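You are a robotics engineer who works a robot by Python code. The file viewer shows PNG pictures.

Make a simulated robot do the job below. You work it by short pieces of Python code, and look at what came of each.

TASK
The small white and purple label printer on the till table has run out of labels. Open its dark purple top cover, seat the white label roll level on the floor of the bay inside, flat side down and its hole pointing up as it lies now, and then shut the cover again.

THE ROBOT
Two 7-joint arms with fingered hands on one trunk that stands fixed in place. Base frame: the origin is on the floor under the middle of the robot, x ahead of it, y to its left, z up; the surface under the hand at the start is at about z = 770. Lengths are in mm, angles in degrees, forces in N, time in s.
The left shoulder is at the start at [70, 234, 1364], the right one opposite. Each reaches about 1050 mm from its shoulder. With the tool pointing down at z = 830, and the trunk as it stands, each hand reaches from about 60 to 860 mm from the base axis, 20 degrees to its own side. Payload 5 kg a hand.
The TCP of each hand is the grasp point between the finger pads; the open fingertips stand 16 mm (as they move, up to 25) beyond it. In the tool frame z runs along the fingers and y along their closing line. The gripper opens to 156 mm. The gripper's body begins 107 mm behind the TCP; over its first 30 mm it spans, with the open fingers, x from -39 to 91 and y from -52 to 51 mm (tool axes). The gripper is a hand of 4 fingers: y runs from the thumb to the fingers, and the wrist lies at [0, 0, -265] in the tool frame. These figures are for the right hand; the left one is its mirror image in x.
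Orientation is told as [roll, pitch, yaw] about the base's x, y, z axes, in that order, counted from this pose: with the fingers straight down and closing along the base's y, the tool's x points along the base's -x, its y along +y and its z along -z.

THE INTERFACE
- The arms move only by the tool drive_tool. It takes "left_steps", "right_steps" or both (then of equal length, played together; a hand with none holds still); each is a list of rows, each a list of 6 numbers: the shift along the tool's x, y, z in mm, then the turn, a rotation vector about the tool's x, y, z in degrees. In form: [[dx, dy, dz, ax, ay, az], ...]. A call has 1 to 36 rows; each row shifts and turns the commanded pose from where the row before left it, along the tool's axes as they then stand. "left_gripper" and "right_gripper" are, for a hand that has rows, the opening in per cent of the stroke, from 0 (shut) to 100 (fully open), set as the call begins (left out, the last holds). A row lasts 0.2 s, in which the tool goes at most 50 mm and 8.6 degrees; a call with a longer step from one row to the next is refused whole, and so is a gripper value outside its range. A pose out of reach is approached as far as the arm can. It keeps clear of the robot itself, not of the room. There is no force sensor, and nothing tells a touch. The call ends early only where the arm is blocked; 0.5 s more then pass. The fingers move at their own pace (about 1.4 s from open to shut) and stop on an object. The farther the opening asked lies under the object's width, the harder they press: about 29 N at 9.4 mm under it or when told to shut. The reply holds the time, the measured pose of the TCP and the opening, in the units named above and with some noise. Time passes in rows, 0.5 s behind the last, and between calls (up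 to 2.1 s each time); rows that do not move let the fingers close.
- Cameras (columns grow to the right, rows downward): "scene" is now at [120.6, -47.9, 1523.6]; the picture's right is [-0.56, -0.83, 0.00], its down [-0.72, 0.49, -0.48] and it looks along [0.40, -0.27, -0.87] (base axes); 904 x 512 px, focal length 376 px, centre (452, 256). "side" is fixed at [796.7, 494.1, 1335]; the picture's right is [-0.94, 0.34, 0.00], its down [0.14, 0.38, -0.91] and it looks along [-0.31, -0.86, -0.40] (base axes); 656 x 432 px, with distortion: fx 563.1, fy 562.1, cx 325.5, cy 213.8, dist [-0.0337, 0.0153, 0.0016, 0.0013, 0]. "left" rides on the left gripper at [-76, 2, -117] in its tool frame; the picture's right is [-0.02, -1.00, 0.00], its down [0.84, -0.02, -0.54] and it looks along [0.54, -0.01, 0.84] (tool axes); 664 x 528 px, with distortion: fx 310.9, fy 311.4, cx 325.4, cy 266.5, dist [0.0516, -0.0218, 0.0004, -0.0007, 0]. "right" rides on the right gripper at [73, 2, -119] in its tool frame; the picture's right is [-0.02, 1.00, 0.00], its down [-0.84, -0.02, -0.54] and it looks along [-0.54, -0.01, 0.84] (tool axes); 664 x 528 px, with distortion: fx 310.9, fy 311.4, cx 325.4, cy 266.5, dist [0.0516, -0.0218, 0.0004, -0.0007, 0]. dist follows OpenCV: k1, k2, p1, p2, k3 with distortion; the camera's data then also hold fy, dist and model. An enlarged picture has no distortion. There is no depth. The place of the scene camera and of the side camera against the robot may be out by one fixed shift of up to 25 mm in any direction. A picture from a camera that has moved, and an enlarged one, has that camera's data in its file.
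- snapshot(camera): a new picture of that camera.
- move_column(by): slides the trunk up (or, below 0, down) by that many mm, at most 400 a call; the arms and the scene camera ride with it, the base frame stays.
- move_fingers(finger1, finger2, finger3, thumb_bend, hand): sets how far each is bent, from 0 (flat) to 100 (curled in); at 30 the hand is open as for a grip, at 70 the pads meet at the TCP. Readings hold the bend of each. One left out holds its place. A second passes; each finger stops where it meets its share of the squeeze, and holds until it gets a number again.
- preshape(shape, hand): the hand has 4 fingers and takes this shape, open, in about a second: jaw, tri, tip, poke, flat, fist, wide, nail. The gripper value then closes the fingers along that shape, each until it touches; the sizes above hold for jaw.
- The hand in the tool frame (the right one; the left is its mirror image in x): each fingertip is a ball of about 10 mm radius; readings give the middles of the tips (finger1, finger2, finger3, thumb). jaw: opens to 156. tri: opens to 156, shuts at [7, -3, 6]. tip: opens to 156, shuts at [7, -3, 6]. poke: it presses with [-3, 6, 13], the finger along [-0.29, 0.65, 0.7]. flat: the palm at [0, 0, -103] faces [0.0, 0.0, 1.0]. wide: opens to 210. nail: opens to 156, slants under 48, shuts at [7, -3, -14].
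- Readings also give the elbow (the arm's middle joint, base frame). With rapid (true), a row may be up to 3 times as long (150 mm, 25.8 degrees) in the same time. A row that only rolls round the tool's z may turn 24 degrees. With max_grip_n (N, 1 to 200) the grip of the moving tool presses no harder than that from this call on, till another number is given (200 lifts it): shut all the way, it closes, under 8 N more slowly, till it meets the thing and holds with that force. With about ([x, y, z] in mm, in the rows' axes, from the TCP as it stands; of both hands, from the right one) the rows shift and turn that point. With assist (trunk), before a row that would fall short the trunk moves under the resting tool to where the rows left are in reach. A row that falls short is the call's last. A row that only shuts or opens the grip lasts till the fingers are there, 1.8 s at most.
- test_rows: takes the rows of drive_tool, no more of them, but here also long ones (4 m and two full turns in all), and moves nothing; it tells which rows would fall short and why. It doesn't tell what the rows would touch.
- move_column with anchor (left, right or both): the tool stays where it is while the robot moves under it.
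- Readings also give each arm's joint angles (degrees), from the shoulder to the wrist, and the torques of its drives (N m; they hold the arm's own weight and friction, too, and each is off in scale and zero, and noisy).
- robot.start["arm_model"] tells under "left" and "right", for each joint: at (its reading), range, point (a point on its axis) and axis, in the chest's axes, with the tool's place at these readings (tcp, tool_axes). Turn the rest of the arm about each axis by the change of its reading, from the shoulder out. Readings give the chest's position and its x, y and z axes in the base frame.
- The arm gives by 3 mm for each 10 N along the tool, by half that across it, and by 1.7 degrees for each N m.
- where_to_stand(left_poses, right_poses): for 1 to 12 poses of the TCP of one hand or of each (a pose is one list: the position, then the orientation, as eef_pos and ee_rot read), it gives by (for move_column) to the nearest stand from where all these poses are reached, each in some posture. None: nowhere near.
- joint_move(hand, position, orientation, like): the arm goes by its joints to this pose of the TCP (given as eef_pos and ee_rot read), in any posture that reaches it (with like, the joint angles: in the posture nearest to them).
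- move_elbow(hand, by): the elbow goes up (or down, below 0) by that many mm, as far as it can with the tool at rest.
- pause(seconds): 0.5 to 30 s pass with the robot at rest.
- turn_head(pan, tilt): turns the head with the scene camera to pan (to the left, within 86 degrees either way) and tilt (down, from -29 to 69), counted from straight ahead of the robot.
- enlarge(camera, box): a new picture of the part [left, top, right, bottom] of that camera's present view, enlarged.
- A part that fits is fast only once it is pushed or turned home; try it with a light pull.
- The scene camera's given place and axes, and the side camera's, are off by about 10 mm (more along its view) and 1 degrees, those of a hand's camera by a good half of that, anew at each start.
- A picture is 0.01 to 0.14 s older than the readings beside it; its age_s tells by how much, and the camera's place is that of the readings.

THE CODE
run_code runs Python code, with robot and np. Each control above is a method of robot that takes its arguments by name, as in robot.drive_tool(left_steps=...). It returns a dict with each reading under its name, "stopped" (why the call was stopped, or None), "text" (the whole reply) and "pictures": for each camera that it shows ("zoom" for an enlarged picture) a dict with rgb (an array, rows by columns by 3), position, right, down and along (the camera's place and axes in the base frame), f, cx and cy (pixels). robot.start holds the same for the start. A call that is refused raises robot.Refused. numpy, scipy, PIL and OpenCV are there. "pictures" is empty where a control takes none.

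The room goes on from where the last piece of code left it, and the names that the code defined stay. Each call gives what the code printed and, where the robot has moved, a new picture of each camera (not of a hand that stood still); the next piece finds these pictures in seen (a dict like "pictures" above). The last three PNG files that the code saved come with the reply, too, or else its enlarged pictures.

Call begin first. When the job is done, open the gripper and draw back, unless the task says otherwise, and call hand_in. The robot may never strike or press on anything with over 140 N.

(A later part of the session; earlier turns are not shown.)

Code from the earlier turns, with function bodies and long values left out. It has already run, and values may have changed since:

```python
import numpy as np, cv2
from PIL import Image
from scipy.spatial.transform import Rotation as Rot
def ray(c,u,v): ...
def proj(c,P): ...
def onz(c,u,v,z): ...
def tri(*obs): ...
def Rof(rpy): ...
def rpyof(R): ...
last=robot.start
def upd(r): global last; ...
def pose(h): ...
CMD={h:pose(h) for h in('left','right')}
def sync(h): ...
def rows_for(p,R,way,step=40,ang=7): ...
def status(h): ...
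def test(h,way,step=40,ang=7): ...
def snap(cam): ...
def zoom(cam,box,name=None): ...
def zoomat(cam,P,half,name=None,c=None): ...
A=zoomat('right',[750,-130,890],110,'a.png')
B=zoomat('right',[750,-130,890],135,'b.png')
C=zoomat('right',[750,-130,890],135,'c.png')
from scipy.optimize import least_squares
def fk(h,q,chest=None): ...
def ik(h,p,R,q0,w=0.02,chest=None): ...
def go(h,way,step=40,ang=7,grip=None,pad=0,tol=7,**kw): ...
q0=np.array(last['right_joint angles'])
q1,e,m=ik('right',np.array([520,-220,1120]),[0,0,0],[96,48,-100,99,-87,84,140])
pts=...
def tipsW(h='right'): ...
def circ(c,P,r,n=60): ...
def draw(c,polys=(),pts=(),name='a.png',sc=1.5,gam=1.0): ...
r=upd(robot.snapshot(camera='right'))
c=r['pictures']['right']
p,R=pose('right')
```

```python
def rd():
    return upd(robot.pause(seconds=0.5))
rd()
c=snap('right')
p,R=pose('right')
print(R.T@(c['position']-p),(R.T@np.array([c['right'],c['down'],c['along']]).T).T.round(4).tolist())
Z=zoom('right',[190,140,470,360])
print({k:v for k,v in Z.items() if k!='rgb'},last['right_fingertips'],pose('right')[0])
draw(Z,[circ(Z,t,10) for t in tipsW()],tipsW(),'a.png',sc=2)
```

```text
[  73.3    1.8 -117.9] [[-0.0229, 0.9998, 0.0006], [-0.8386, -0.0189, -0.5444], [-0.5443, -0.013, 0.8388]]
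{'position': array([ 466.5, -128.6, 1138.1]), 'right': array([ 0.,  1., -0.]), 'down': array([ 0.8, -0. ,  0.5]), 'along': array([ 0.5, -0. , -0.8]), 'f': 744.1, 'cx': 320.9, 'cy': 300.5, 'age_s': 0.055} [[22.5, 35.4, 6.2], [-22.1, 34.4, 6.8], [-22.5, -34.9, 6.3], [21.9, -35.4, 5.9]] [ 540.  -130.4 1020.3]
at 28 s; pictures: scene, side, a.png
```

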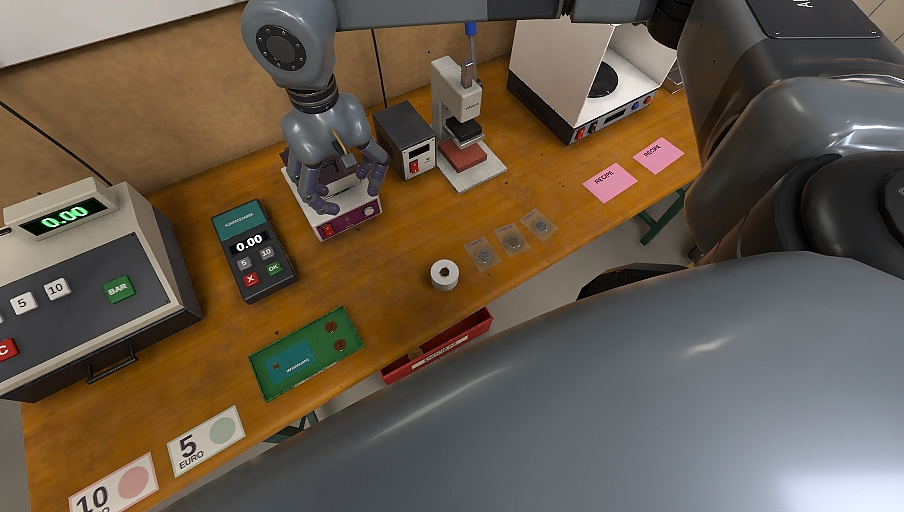

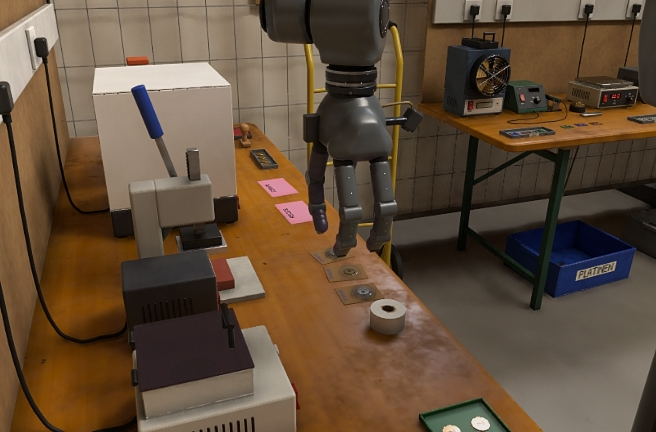

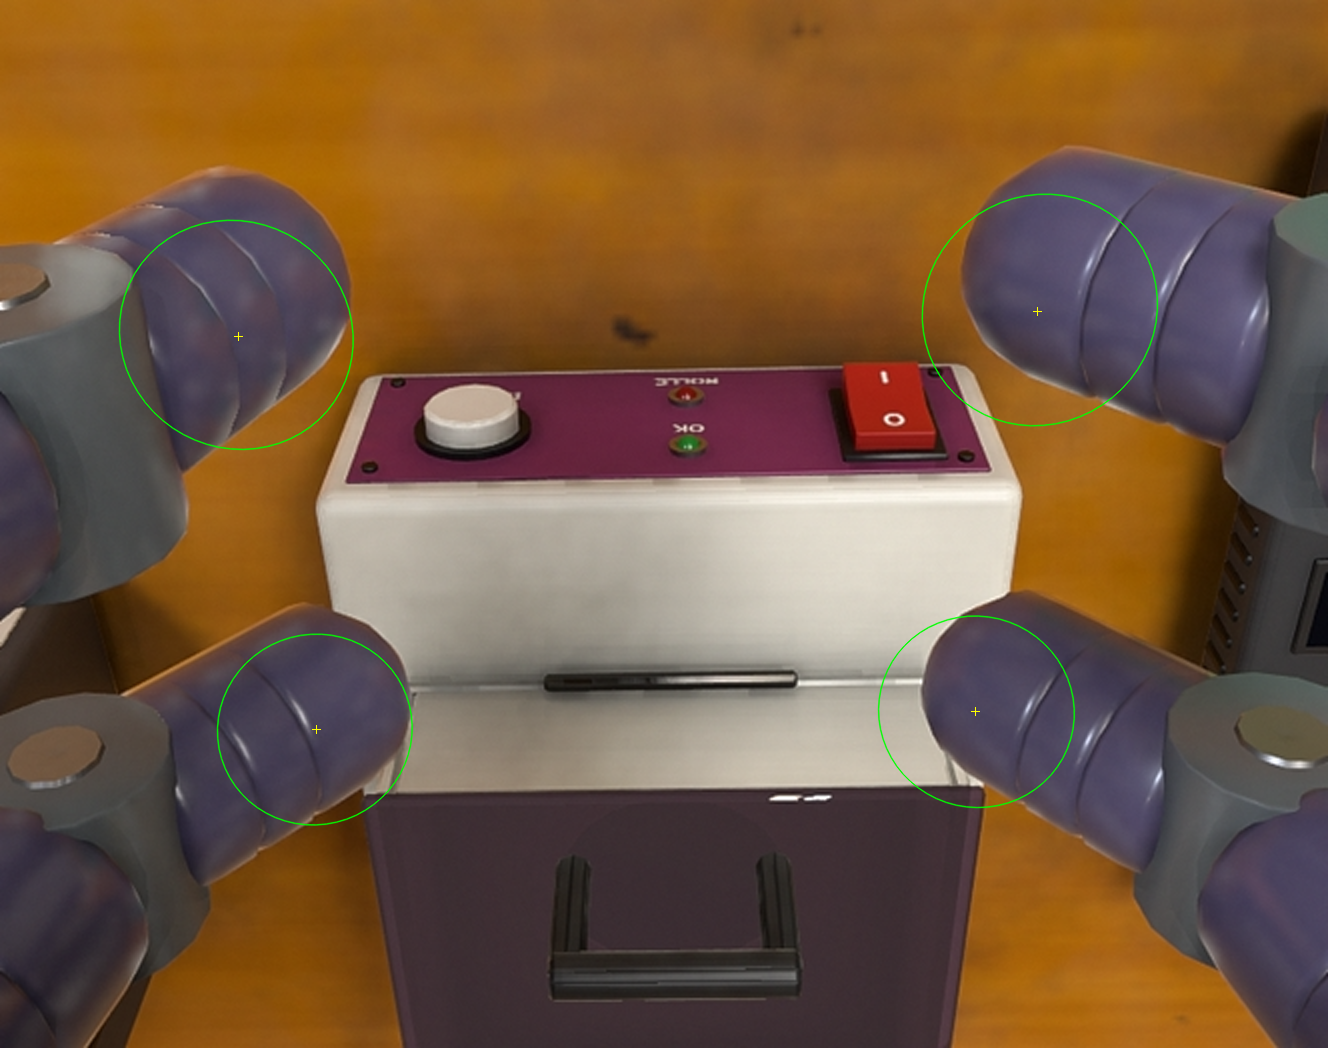

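```python
upd(robot.preshape(shape='jaw',hand='right'))
views=[([560,-130,1020],[0,0,0]),([600,-130,1000],[0,-20,0]),([670,-130,1020],[0,12,0]),([700,-190,1030],[0,0,50]),([720,-220,1030],[0,0,90]),([740,-170,1050],[0,0,135]),([740,-130,1060],[0,0,180]),([620,-170,1040],[0,0,180]),([480,-240,950],[0,0,180]),([450,-260,950],[0,0,90]),([400,-240,930],[0,0,0]),([430,-240,880],[0,10,0])]
test('right',views[:7],step=400,ang=60)
V=[]
def grab():
    rd(); c=snap('right'); c['tool']=pose('right'); c['cmd']=CMD['right']; V.append(c); return c
for v in views[:7]:
    go('right',[v],pad=1); grab()
Image.fromarray(np.vstack([np.hstack([V[i]['rgb'] for i in (1,2,3)]),np.hstack([V[i]['rgb'] for i in (4,5,6)])])).save('a.png')
```

```text
every row is in reach
right fingertips at the last pose, as now bent (base frame): [[762.0, -217.0, 1053.0], [718.0, -217.0, 1053.0], [718.0, -43.0, 1053.0], [762.0, -42.0, 1054.0]]
right t 29.3 pos [560.2, -129.0, 1020.8] rot [0.0, -0.1, 0.0] open 155.5 stopped None | err [0.2 1.  0.8]
right t 30.9 pos [601.1, -129.3, 998.5] rot [-0.2, -20.1, -0.1] open 155.5 stopped None | err [ 1.1  0.7 -1.5]
right t 33.2 pos [669.7, -129.8, 1019.7] rot [0.0, 12.2, 0.2] open 155.5 stopped None | err [-0.3  0.2 -0.3]
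right t 35.7 pos [700.4, -190.6, 1030.0] rot [0.1, -0.2, 50.3] open 155.5 stopped None | err [ 0.4 -0.6  0. ]
right t 37.7 pos [721.3, -219.2, 1030.1] rot [0.0, -0.2, 90.1] open 155.5 stopped None | err [1.3 0.8 0.1]
right t 40.1 pos [740.6, -170.6, 1050.2] rot [0.2, -0.1, 135.3] open 155.5 stopped None | err [ 0.6 -0.6  0.2]
right t 42.5 pos [739.6, -128.8, 1059.8] rot [-0.1, 0.0, 180.0] open 155.5 stopped None | err [-0.4  1.2 -0.2]
at 43 s; pictures: scene, right, side, a.png
```

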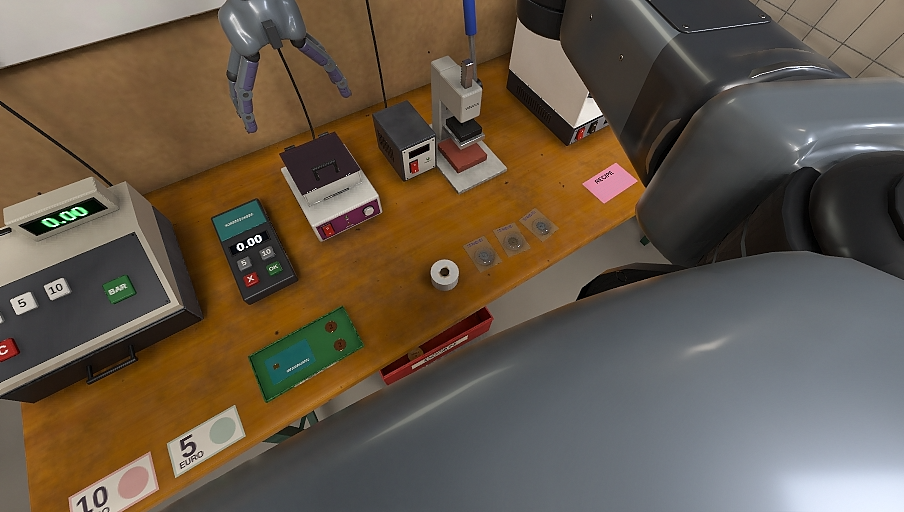

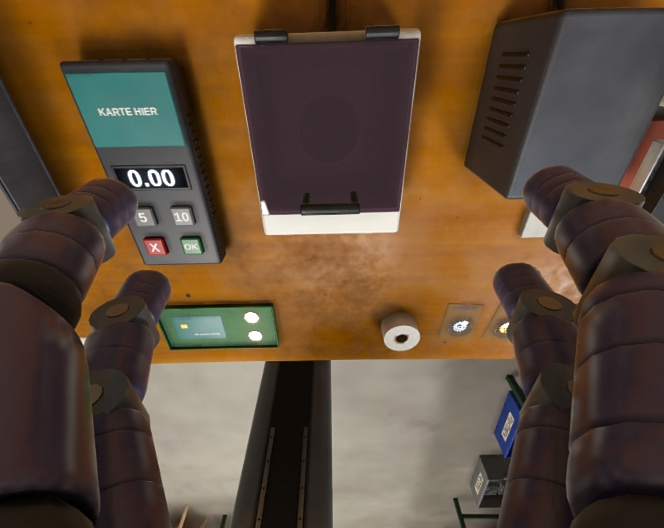

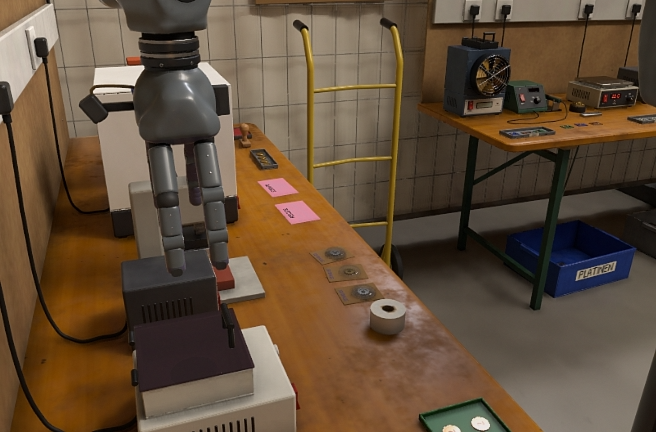

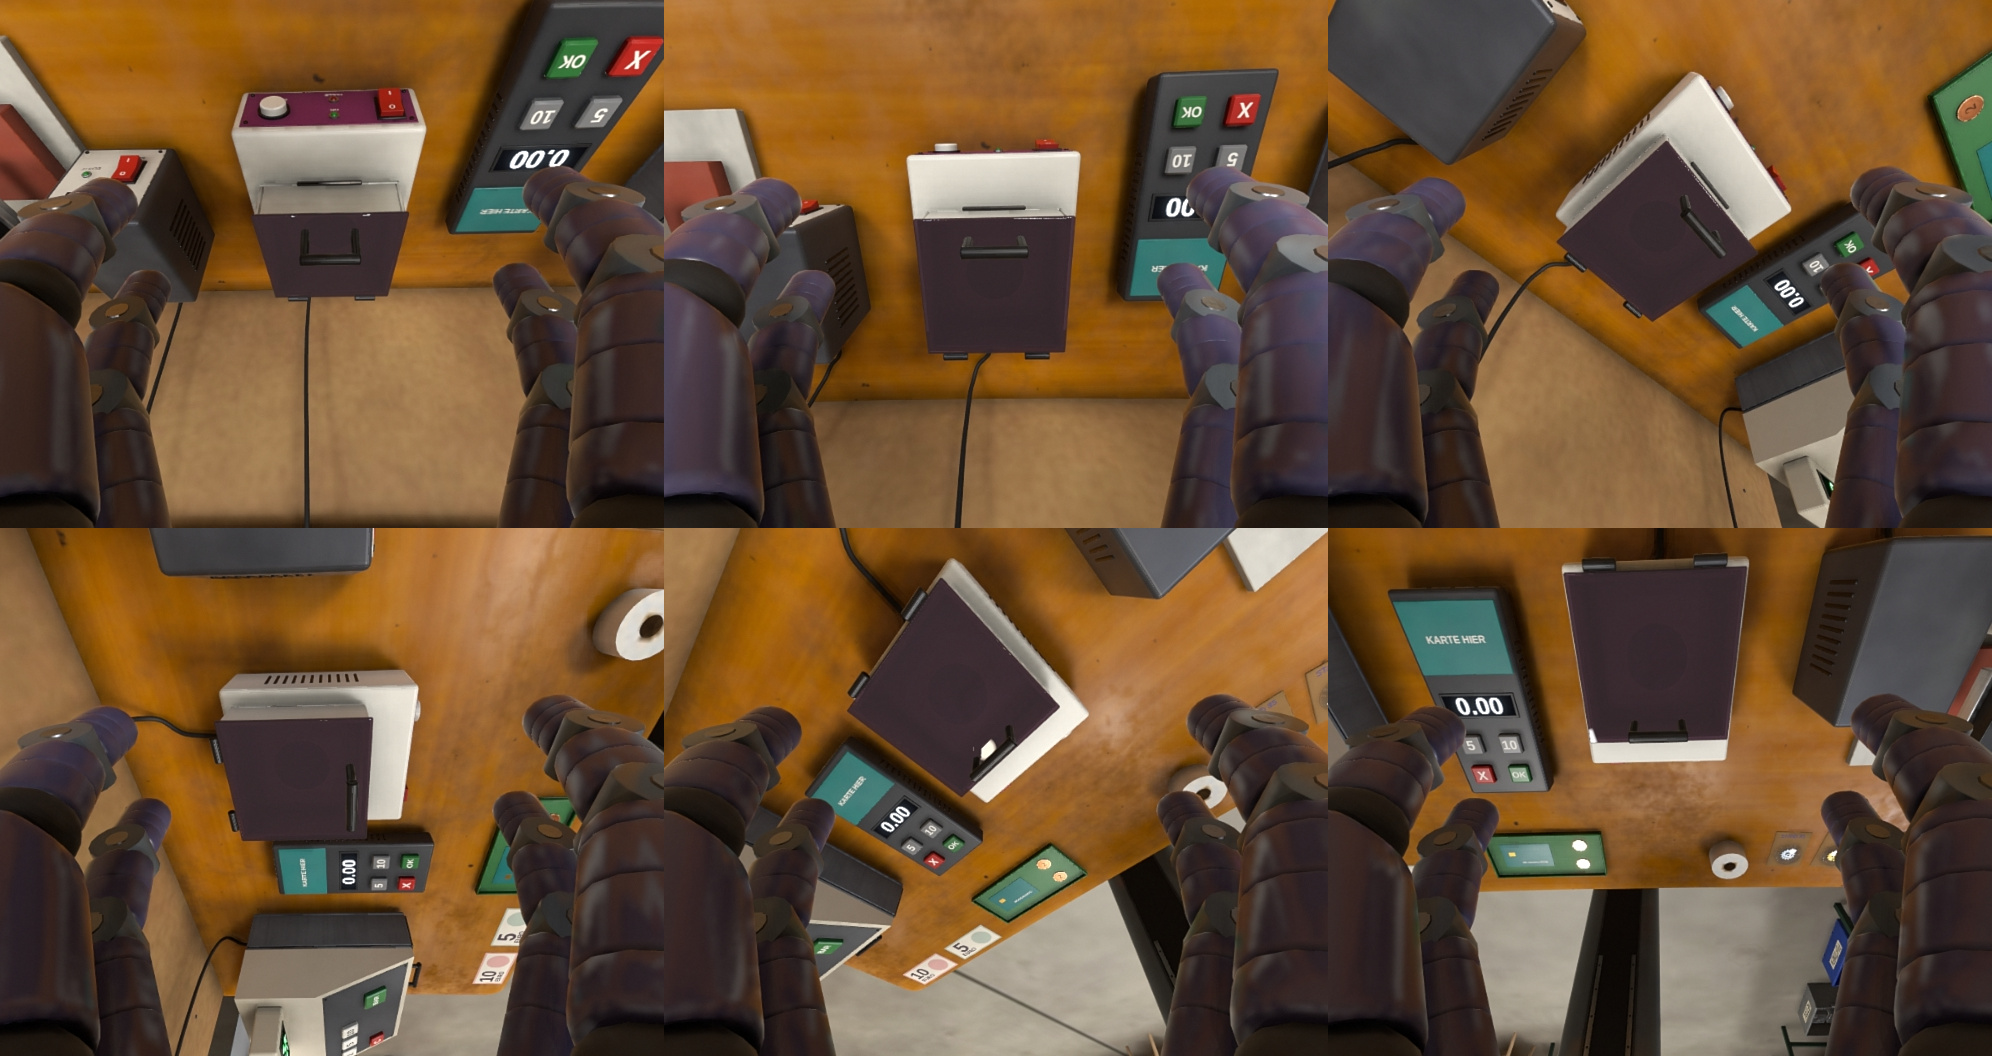

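```python
test('right',views[7:],step=400,ang=60)
for v in views[7:]:
    go('right',[v],pad=1); grab()
Image.fromarray(np.vstack([np.hstack([V[i]['rgb'] for i in (0,7,8)]),np.hstack([V[i]['rgb'] for i in (9,10,11)])])).save('a.png')
```

```text
every row is in reach
right fingertips at the last pose, as now bent (base frame): [[407.0, -153.0, 877.0], [450.0, -153.0, 869.0], [450.0, -327.0, 869.0], [407.0, -327.0, 878.0]]
right t 44.4 pos [620.4, -170.8, 1041.1] rot [0.0, 0.1, 179.9] open 155.5 stopped None | err [ 0.4 -0.8  1.1]
right t 46.5 pos [479.2, -239.9, 951.0] rot [0.0, 0.0, 179.9] open 155.5 stopped None | err [-0.8  0.1  1. ]
right t 50.2 pos [450.3, -260.1, 951.6] rot [-0.1, 0.1, 89.9] open 155.5 stopped None | err [ 0.3 -0.1  1.6]
right t 53.7 pos [400.2, -240.6, 930.4] rot [-0.2, 0.1, 0.1] open 155.5 stopped None | err [ 0.2 -0.6  0.4]
right t 55.4 pos [429.0, -241.1, 881.5] rot [0.0, 10.1, 0.2] open 155.5 stopped None | err [-1.  -1.1  1.5]
at 56 s; pictures: scene, right, side, a.png
```

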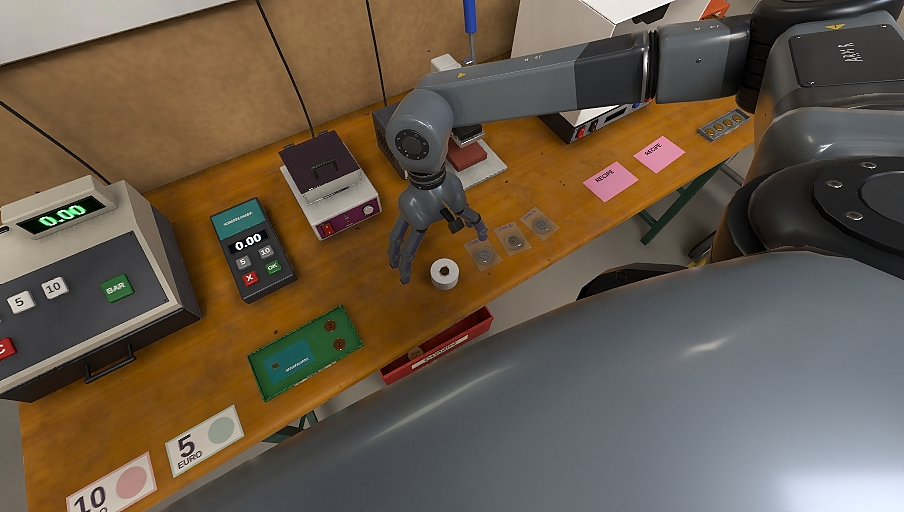

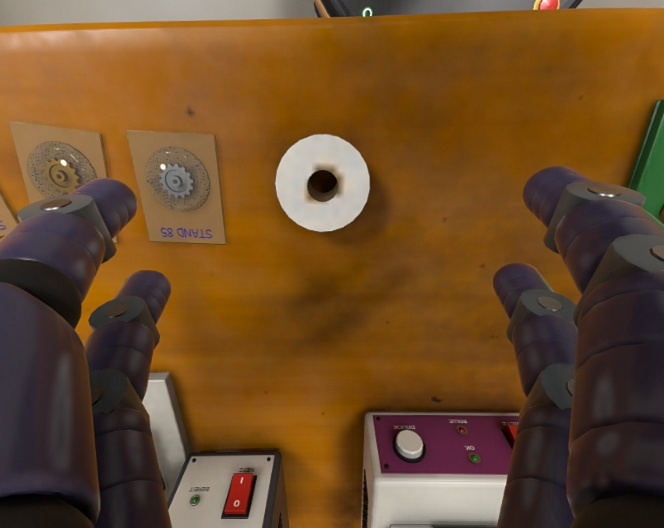

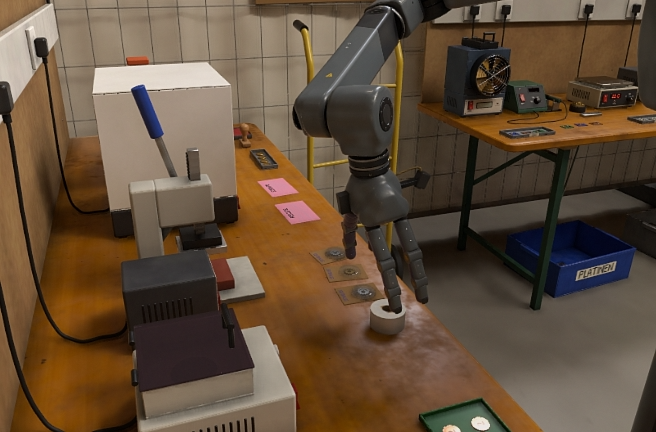

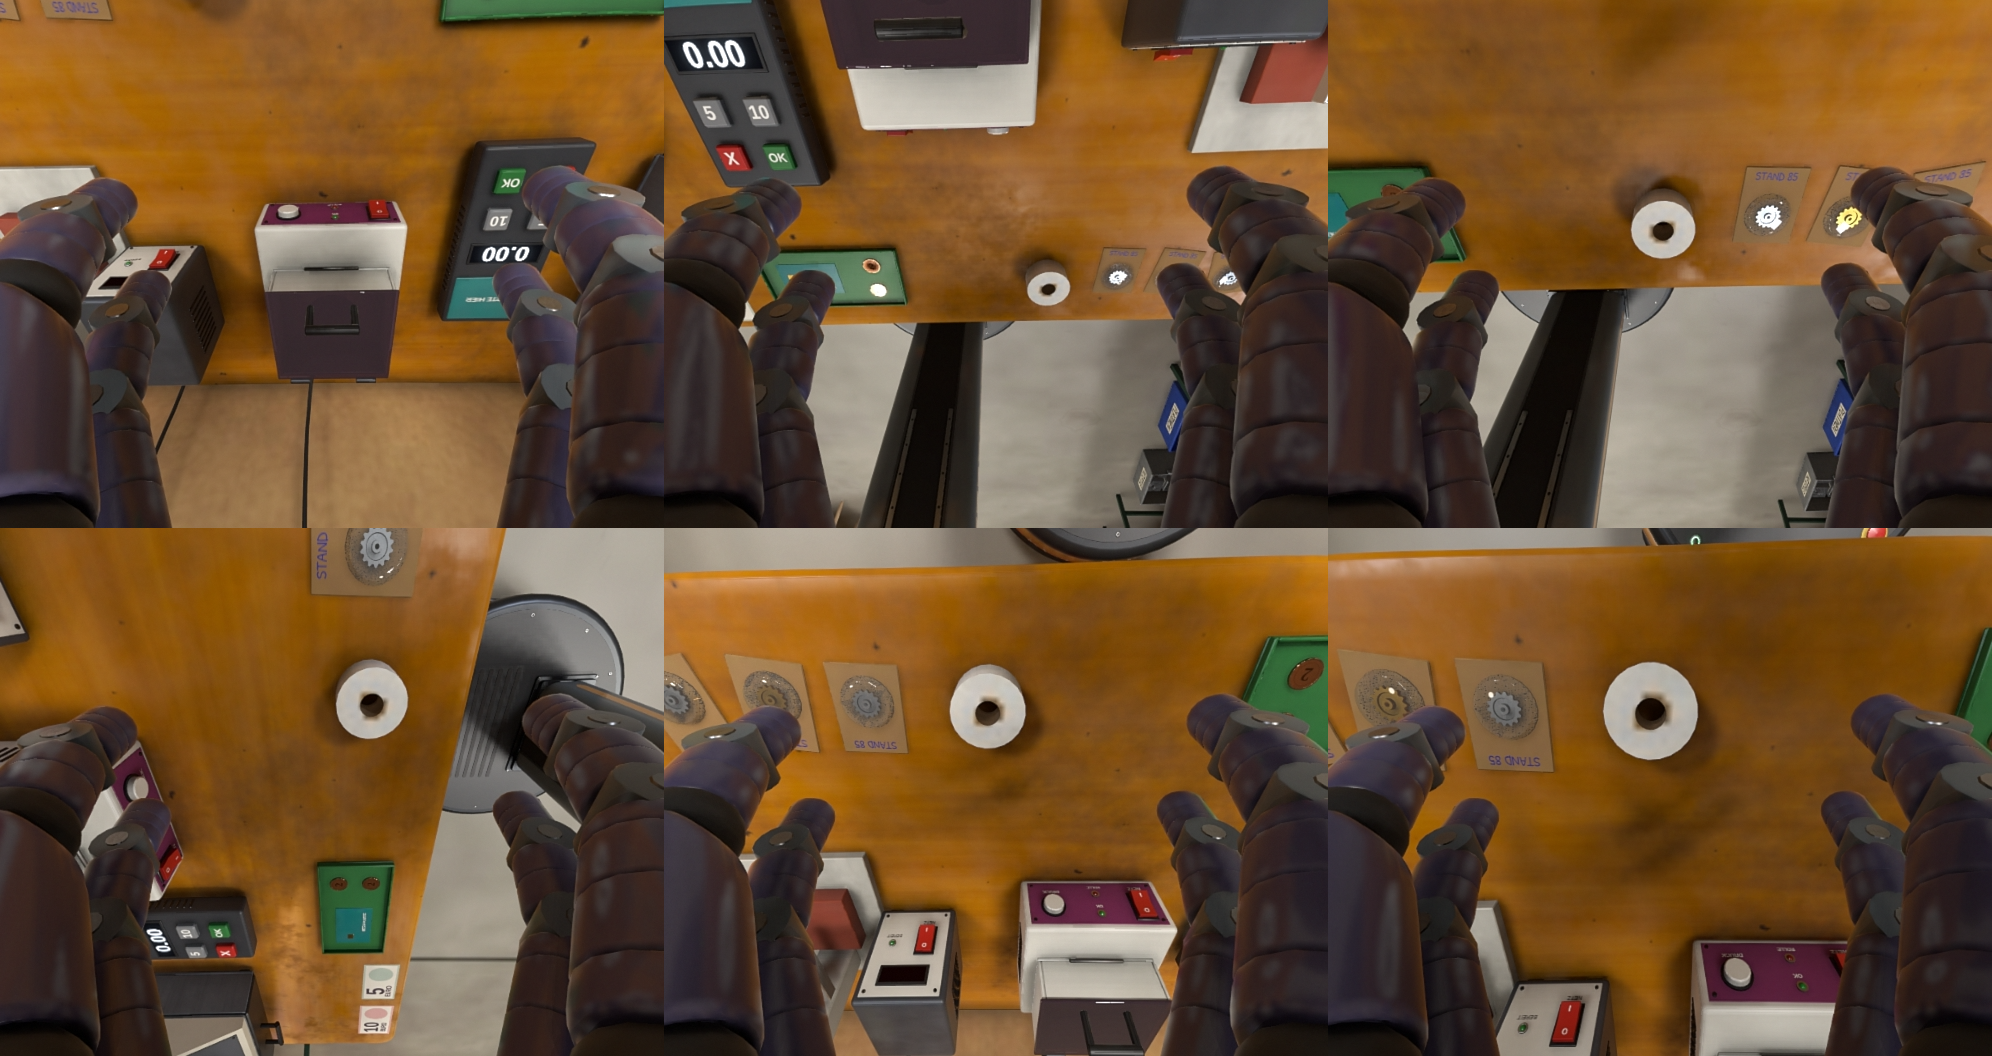

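```python
off={1:(0,0),2:(664,0),3:(1328,0),4:(0,528),5:(664,528),6:(1328,528),0:(0,0),7:(664,0),8:(1328,0),9:(0,528),10:(664,528),11:(1328,528)}
OB={'FR':{1:(246,215),2:(913,221),3:(1669,141),4:(372,718),5:(1059,706),6:(1728,738),0:(264,292),7:(1029,62),10:(1039,999)},
'FL':{1:(409,212),2:(1076,217),3:(1756,252),4:(367,838),5:(965,795),6:(1590,741),0:(399,290),7:(838,68)},
'BR':{1:(275,296),2:(929,352),3:(1557,241),4:(216,720),5:(943,578),6:(1748,567),0:(279,378)},
'BL':{1:(388,295),2:(1066,351),3:(1655,320),4:(242,840),5:(848,711),6:(1565,573),0:(390,377)},
'hR':{1:(300,260),2:(961,252),3:(1686,211),4:(351,779),5:(1013,742),6:(1688,736),0:(305,331),7:(963,28)},
'hL':{1:(361,259),2:(1028,251),3:(1724,254),4:(351,831),5:(974,783),6:(1629,738),0:(359,330),7:(876,30)},
'OK':{1:(572,60),2:(1190,111),3:(1850,245),4:(410,863),5:(957,845),6:(1519,774),0:(511,182),7:(778,157),9:(219,932)},
'X':{1:(634,59),2:(1243,110),4:(407,884),5:(935,860),6:(1483,775),7:(732,157),9:(226,950)},
'roll':{6:(1729,866),7:(1048,289),8:(1663,230),9:(371,705),10:(988,711),11:(1651,711)},
'spot':{0:(323,194),1:(318,78),10:(1078,871),11:(1764,927),9:(172,794)},
'spot2':{10:(876,646),11:(1518,639),9:(432,573)},
'gear':{6:(1789,854),7:(1118,277),8:(1768,216),9:(377,546),10:(866,704),11:(1504,708)},
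'knob':{0:(288,211),1:(273,104),9:(136,789),10:(1053,903),11:(1737,973)},
}
names=list(OB)
obs=[(n,i,np.array(uv)-off[i]) for n in names for i,uv in OB[n].items()]
def corr(c,m,e=None):
    c=dict(c);M=np.array([c['right'],c['down'],c['along']]).T
    pos=c['position']+M@m[:3];M=M@Rot.from_rotvec(np.radians(m[3:6])).as_matrix()
    if e is not None: pos=pos+e[:3];M=Rot.from_rotvec(np.radians(e[3:])).as_matrix()@M
    c['position']=pos;c['right'],c['down'],c['along']=M.T;return c
P0=np.array([tri(*[(V[i],*uv) for n2,i,uv in obs if n2==n])[0] for n in names])
def res(x):
    m=x[:6];E=x[6:6+72].reshape(12,6);P=x[78:].reshape(-1,3)
    cs=[corr(V[i],m,E[i]) for i in range(12)]
    return np.r_[np.concatenate([(proj(cs[i],P[names.index(n)])-uv)/0.8 for n,i,uv in obs]),(E/[.6,.6,.6,.12,.12,.12]).ravel(),m/[5,5,5,.7,.7,.7]]
s=least_squares(res,np.r_[np.zeros(78),P0.ravel()],loss='soft_l1')
MC=s.x[:6];print('mount',MC.round(2).tolist(),'rms',np.sqrt(np.mean(s.fun[:2*len(obs)]**2))*.8)
print('sd',np.sqrt(np.diag(np.linalg.inv(s.jac.T@s.jac)))[:6].round(2).tolist())
LM=dict(zip(names,s.x[78:].reshape(-1,3)))
for n in names: print(n,LM[n])
Zc=corr(Z,MC)
tp=[np.array([540,-130.4,1020.3])+Rof([0,-.1,0])@np.array(t) for t in [[22,35,6],[-22,35,6],[-22,-35,6],[22,-35,6]]]
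draw(Zc,[circ(Zc,t,10) for t in tp],tp+[LM['hR'],LM['hL']],'a.png',sc=1.5)
```

```text
mount [-0.42, 0.11, 7.68, -0.54, -0.43, -0.08] rms 0.8537512498170998
sd [0.58, 1.34, 1.91, 0.13, 0.12, 0.14]
FR [ 683.5 -197.   888.2]
FL [683.4 -62.8 887.5]
BR [ 815.5 -197.   888.8]
BL [816.1 -62.8 888.4]
hR [ 701.3 -155.   922.9]
hL [ 701.1 -104.7  923.6]
OK [604.3  56.5 810. ]
X [605.  104.3 809.1]
roll [ 412.3 -244.2  797.7]
spot [ 627.7 -138.6  768.7]
spot2 [ 368.5 -333.3  766.9]
gear [ 412.4 -350.3  772.6]
knob [ 628.2 -176.2  816.4]
at 56 s; pictures: a.png
```

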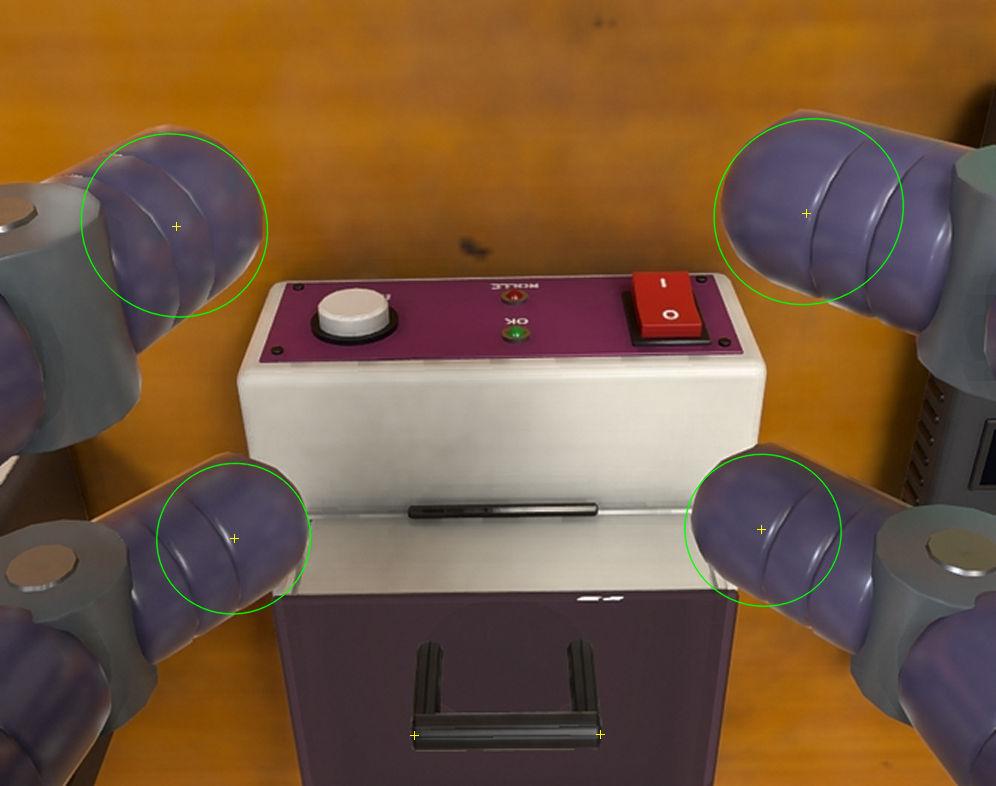

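```python
E=s.x[6:78].reshape(12,6);VC=[corr(V[i],MC,E[i]) for i in range(12)]
def T(d): return tri(*[(VC[i],*(np.array(uv)-off[i])) for i,uv in d.items()])
print('hingeR',*T({2:(956,357),3:(1576,262),4:(216,749),5:(914,604),6:(1711,560),1:(297,299)}))
print('hingeL',*T({2:(1037,356),3:(1633,309),4:(233,821),5:(858,686),6:(1599,564),1:(365,299)}))
Ac,Bc,Cc=[corr(x,MC) for x in (A,B,C)]
for k,v in pts.items() if isinstance(pts,dict) else []: print(k,*tri((Ac,*v[0]),(Bc,*v[1]),(Cc,*v[2])))
print(tri((Ac,220,370),(Bc,236,381),(Cc,246,362)),tri((Ac,260,243),(Bc,269,184),(Cc,255,227)),tri((Ac,257,58),(Bc,267,70),(Cc,267,90)))
c=VC[11]
print('roll dia',onz(c,276,183,798),onz(c,370,183,798),onz(c,323,134,798),onz(c,323,231,798))
print('wall',onz(VC[2],330,398,768))
H=np.array([819.5,-129.9,889.5]);HB=np.array([701.2,-129.9,923.7])
def bar(th): return H+Rot.from_euler('y',th,degrees=True).apply(HB-H)
TIP=np.array([22,0,6.])
def tcp_for(P,pitch): 
    R=Rof([0,pitch,0]); return (np.array(P)-R@TIP,R)
def pit(th): return -30+th*0.2
for th in (0,30,60,90,105): print(th,bar(th),tcp_for(bar(th),pit(th))[0])
way=[([500,-180,1000],[0,0,0]),tcp_for(bar(0)+[-30,0,60],-30)]+[tcp_for(bar(th),pit(th)) for th in range(0,111,10)]
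test('right',way,step=400,ang=60)
```

```text
hingeR [ 820.7 -170.5  889.7] [0.5 0.2 0.9 0.5 0.6 0.6]
hingeL [820.7 -90.1 890.4] [0.4 0.6 0.8 0.6 0.3 1.1]
(array([ 821.9, -182.8,  888.1]), array([0.9, 0.8, 0.6])) (array([ 701.5, -155.9,  920.6]), array([1. , 1. , 0.7])) (array([ 682.5, -160.4,  846.1]), array([0.8, 0.7, 0.7]))
roll dia [ 411.5 -274.4  798. ] [ 412.8 -214.1  798. ] [ 383.5 -243.5  798. ] [ 444.  -245.1  798. ]
wall [ 991.  -135.7  768. ]
0 [ 701.2 -129.9  923.7] [ 717.3 -129.9  939.9]
30 [ 734.1 -129.9  978.3] [ 751.8 -129.9  992.7]
60 [ 790.  -129.9 1009.1] [ 809.  -129.9 1021.6]
90 [ 853.7 -129.9 1007.8] [ 874.  -129.9 1018.2]
105 [ 883.2 -129.9  994.9] [ 903.9 -129.9 1004.3]
right hand would fall short: row 13, 14 (row 13: joint 4 at its end (1 is at the shoulder); short by 10.0 mm and 1.0 degrees; no clear posture reaches the last pose from here; it does with the tool turned by [0.0, -30.0, 0.0] degrees about the base axes; with assist the robot looks for a place from which the rows are in reach)
right fingertips at the last pose, as now bent (base frame): [[892.0, -42.0, 988.0], [935.0, -42.0, 994.0], [936.0, -216.0, 994.0], [892.0, -216.0, 989.0]]
at 56 s; pictures: scene, side
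```

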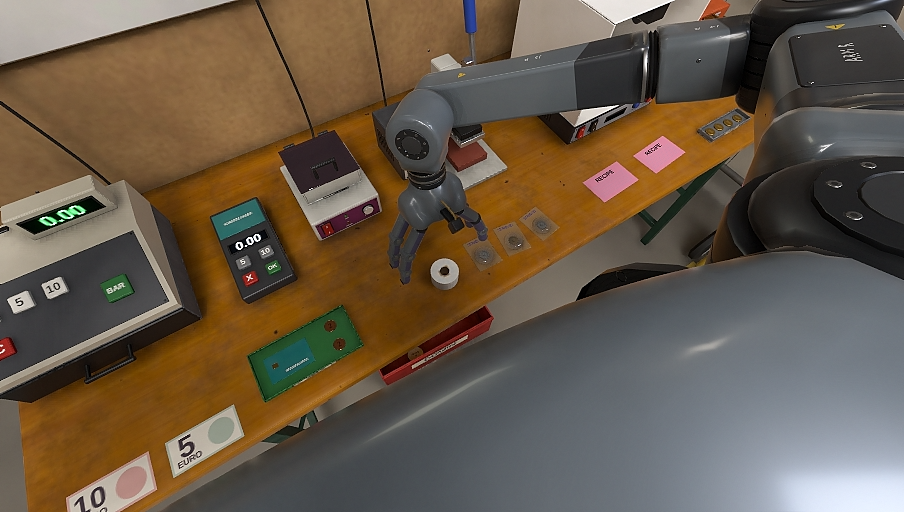

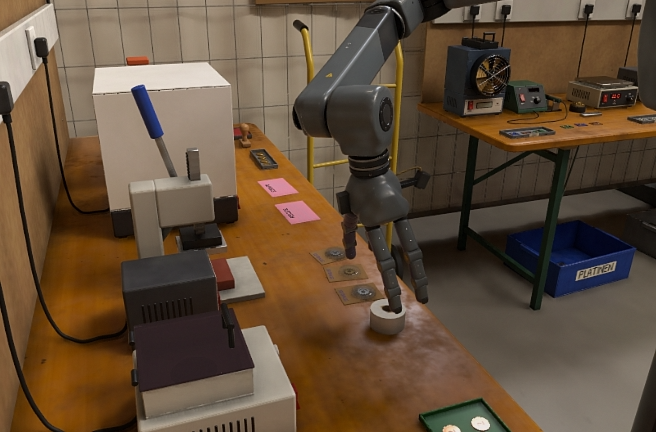

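```python
H=np.array([821.,-130.1,889.5]);HB=np.array([701.3,-130.1,922.5])
def pit(th): return -35+th*0.17
pg,Rg=tcp_for(bar(0),pit(0))
go('right',[([480,-200,1000],[0,0,0]),(pg-Rg[:,2]*110,Rg)],grip=47)
go('right',[(pg-Rg[:,2]*35,Rg)],step=20,pad=2)
way=[tcp_for(bar(th),pit(th)) for th in range(0,111,10)]
test('right',way,step=400,ang=60)
print(last['right_joint angles'],last['right_fingertips'])
def rz(box,extra=(),name='a.png',sc=1.5,gam=.7):
    Zc=corr(zoom('right',box),MC)
    draw(Zc,[circ(Zc,t,10) for t in tipsW()],list(tipsW())+list(extra),name,sc=sc,gam=gam);return Zc
Z1=rz([190,110,470,330],[HB+[0,25,0],HB-[0,25,0]])
Zs=zoom('side',[110,230,330,380],'b.png')
```

```text
right t 58.8 pos [653.3, -130.3, 1030.5] rot [0.2, -34.9, -0.3] open 72.8 stopped None | err [ 0.5 -0.2  0.4]
right t 61.1 pos [694.2, -129.3, 968.2] rot [0.2, -34.9, -0.3] open 72.8 stopped None | err [-1.6  0.8 -0.5]
right hand would fall short: row 12 (row 12: joint 4 at its end (1 is at the shoulder); short by 4.0 mm and 0.0 degrees; another posture of the arm reaches the last pose; with assist the robot looks for a place from which the rows are in reach)
right fingertips at the last pose, as now bent (base frame): [[893.0, -83.0, 991.0], [935.0, -83.0, 1003.0], [935.0, -175.0, 1003.0], [893.0, -175.0, 991.0]]
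[74.0, 48.3, -89.6, 100.5, -133.8, 61.8, 153.6] [[22.8, 46.7, 5.9], [-22.1, 45.7, 5.4], [-21.6, -45.8, 6.1], [22.2, -46.1, 5.5]]
at 61 s; pictures: scene, right, side, a.png, b.png
```

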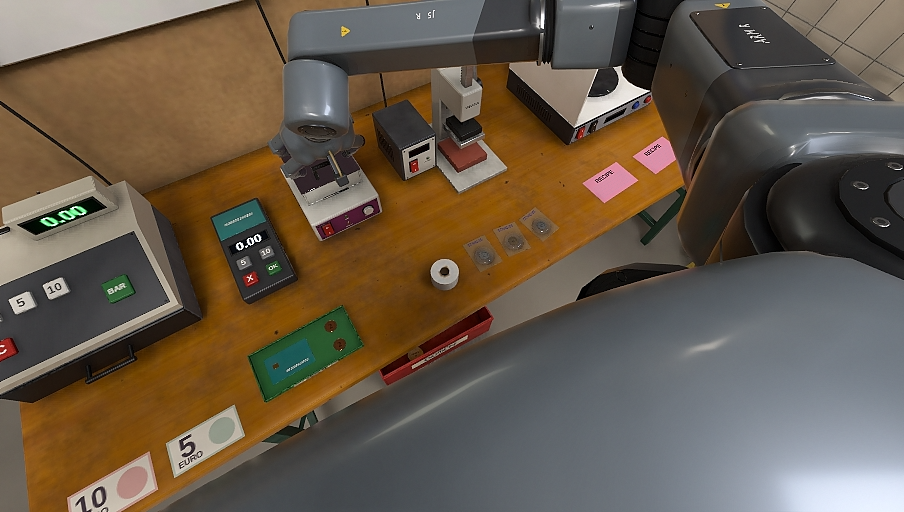

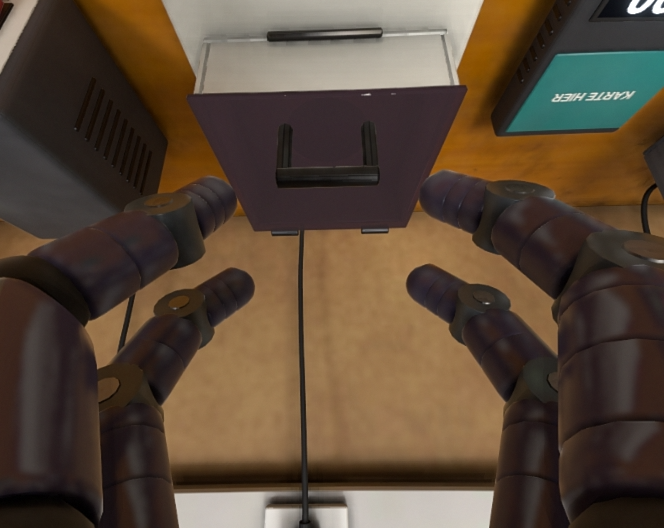

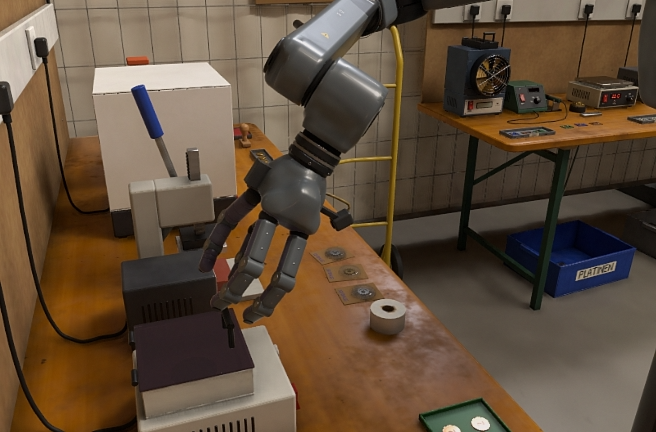

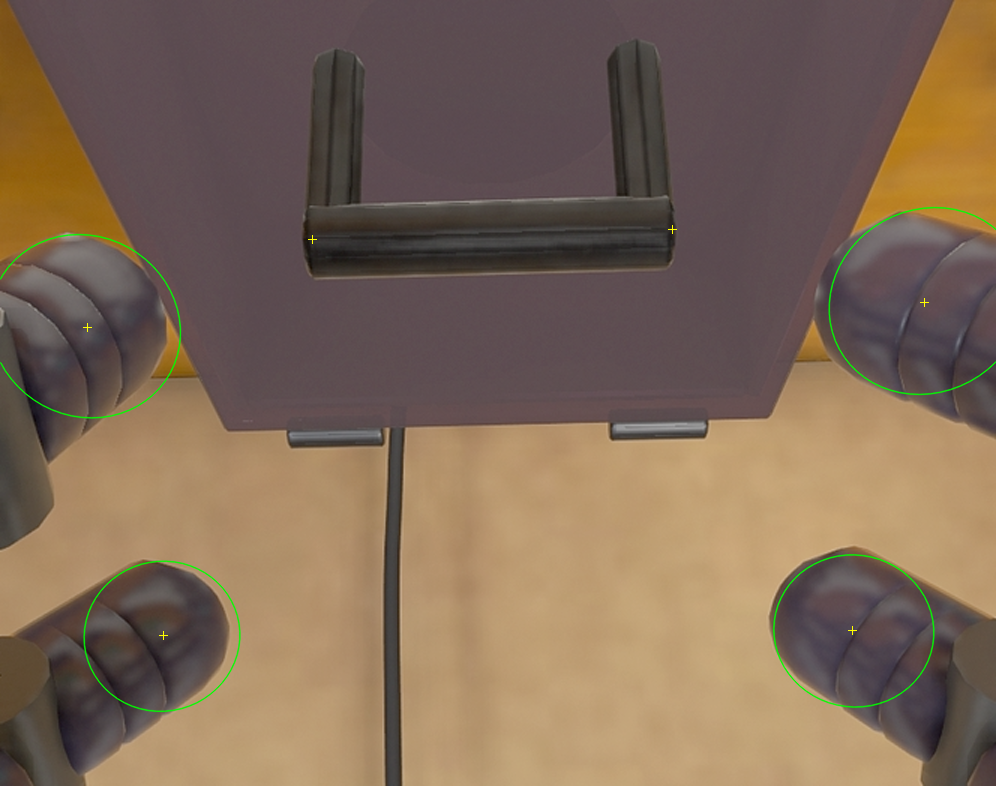

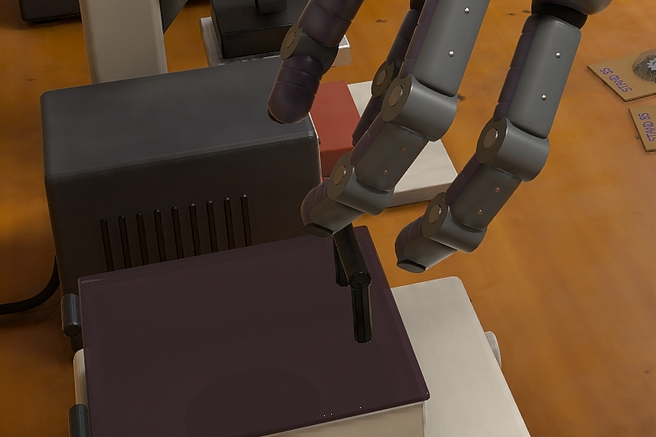

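```python
go('right',[(pg,Rg)],step=12,pad=2,grip=41)
print(last['right_fingertips'],tipsW())
Z2=rz([190,110,470,330],[HB+[0,25,0],HB-[0,25,0]])
Zs=zoom('side',[170,270,290,360],'b.png')
```

```text
right t 62.1 pos [715.6, -130.9, 940.3] rot [0.2, -34.9, -0.3] open 63.2 stopped None | err [-0.3 -0.8  0.3]
[[22.0, 41.1, 5.7], [-22.6, 41.6, 6.3], [-22.5, -40.7, 6.4], [22.1, -40.8, 5.6]] [array([701. , -89.7, 923.2]), array([737.9, -89.4, 948.2]), array([ 737.6, -171.7,  947.8]), array([ 700.5, -171.6,  922.9])]
at 62 s; pictures: scene, right, side, a.png, b.png
```

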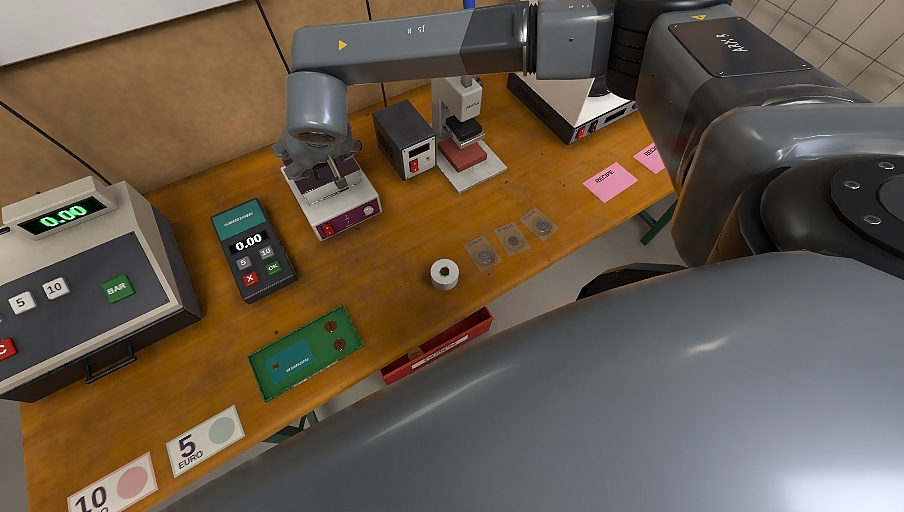

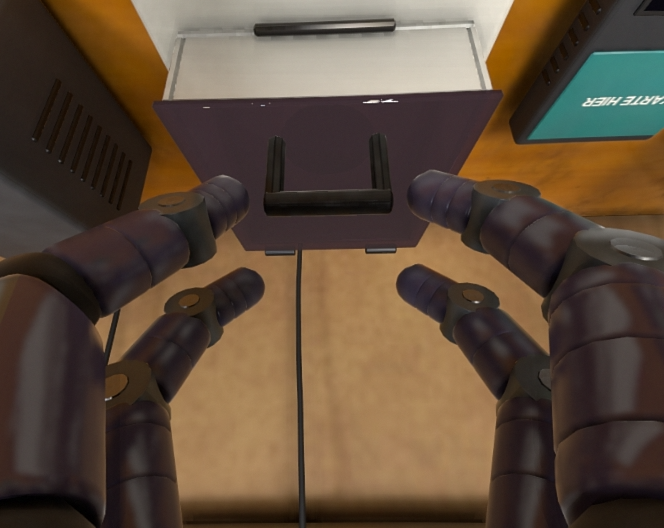

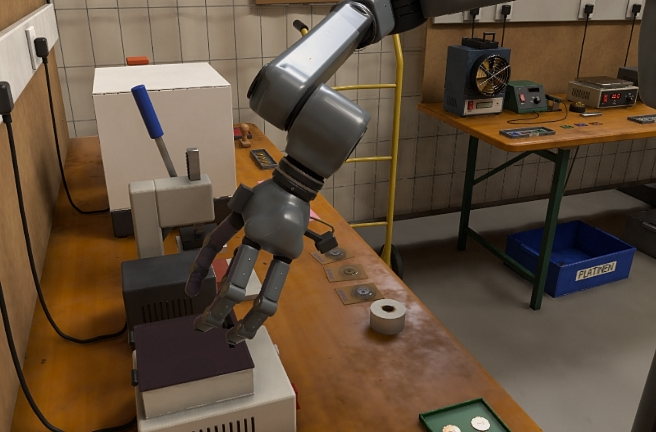

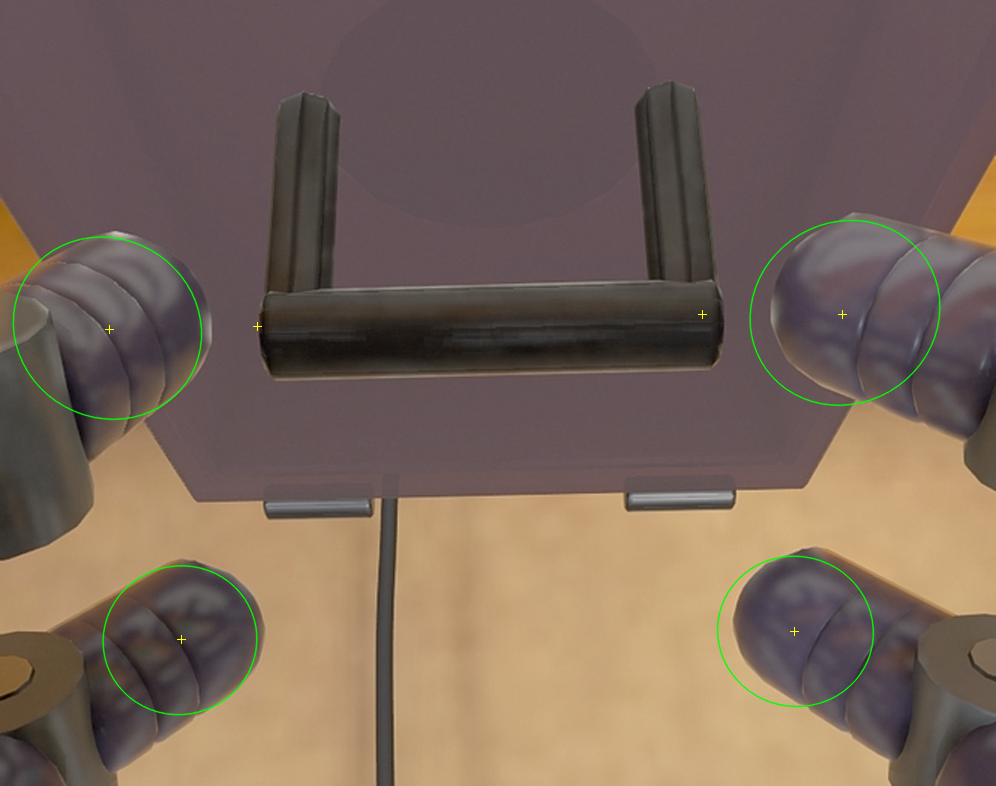

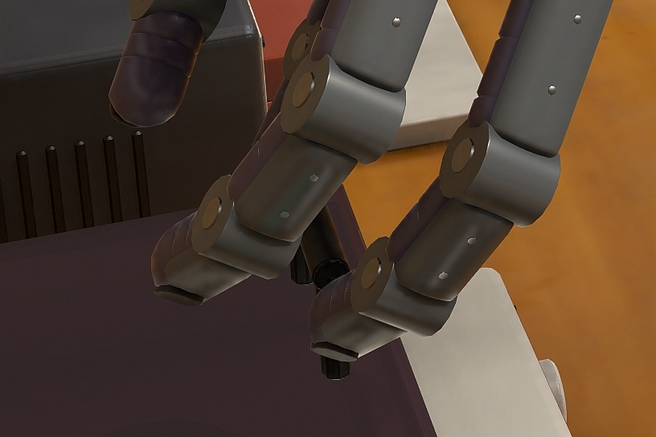

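```python
HB=np.array([701.3,-130.1,923.2])
pg,Rg=tcp_for(bar(0),pit(0))
go('right',[(pg,Rg)],pad=1)
go('right',[],grip=0,pad=6,max_grip_n=20)
print(last['right_bend'],last['right_fingertips'],tipsW())
Z2=rz([190,110,470,330],[HB+[0,25,0],HB-[0,25,0]])
Zs=zoom('side',[170,270,290,360],'b.png')
```

```text
right t 62.6 pos [715.5, -130.3, 940.2] rot [0.2, -34.9, -0.3] open 63.2 stopped None | err [-0.4 -0.2 -0.5]
right t 64.9 pos [715.4, -130.3, 940.3] rot [0.2, -34.9, -0.3] open 33.3 stopped None | err [-0.5 -0.2 -0.4]
[57.0, 69.0, 69.0, 57.0] [[22.5, 33.7, 7.5], [-21.9, 11.4, 5.6], [-22.5, -11.1, 6.8], [22.4, -35.2, 7.6]] [array([701.3, -96.5, 921.4]), array([ 736.6, -119. ,  948.3]), array([ 737.7, -141.5,  947.6]), array([ 701.3, -165.4,  921.2])]
at 65 s; pictures: scene, right, side, a.png, b.png
```

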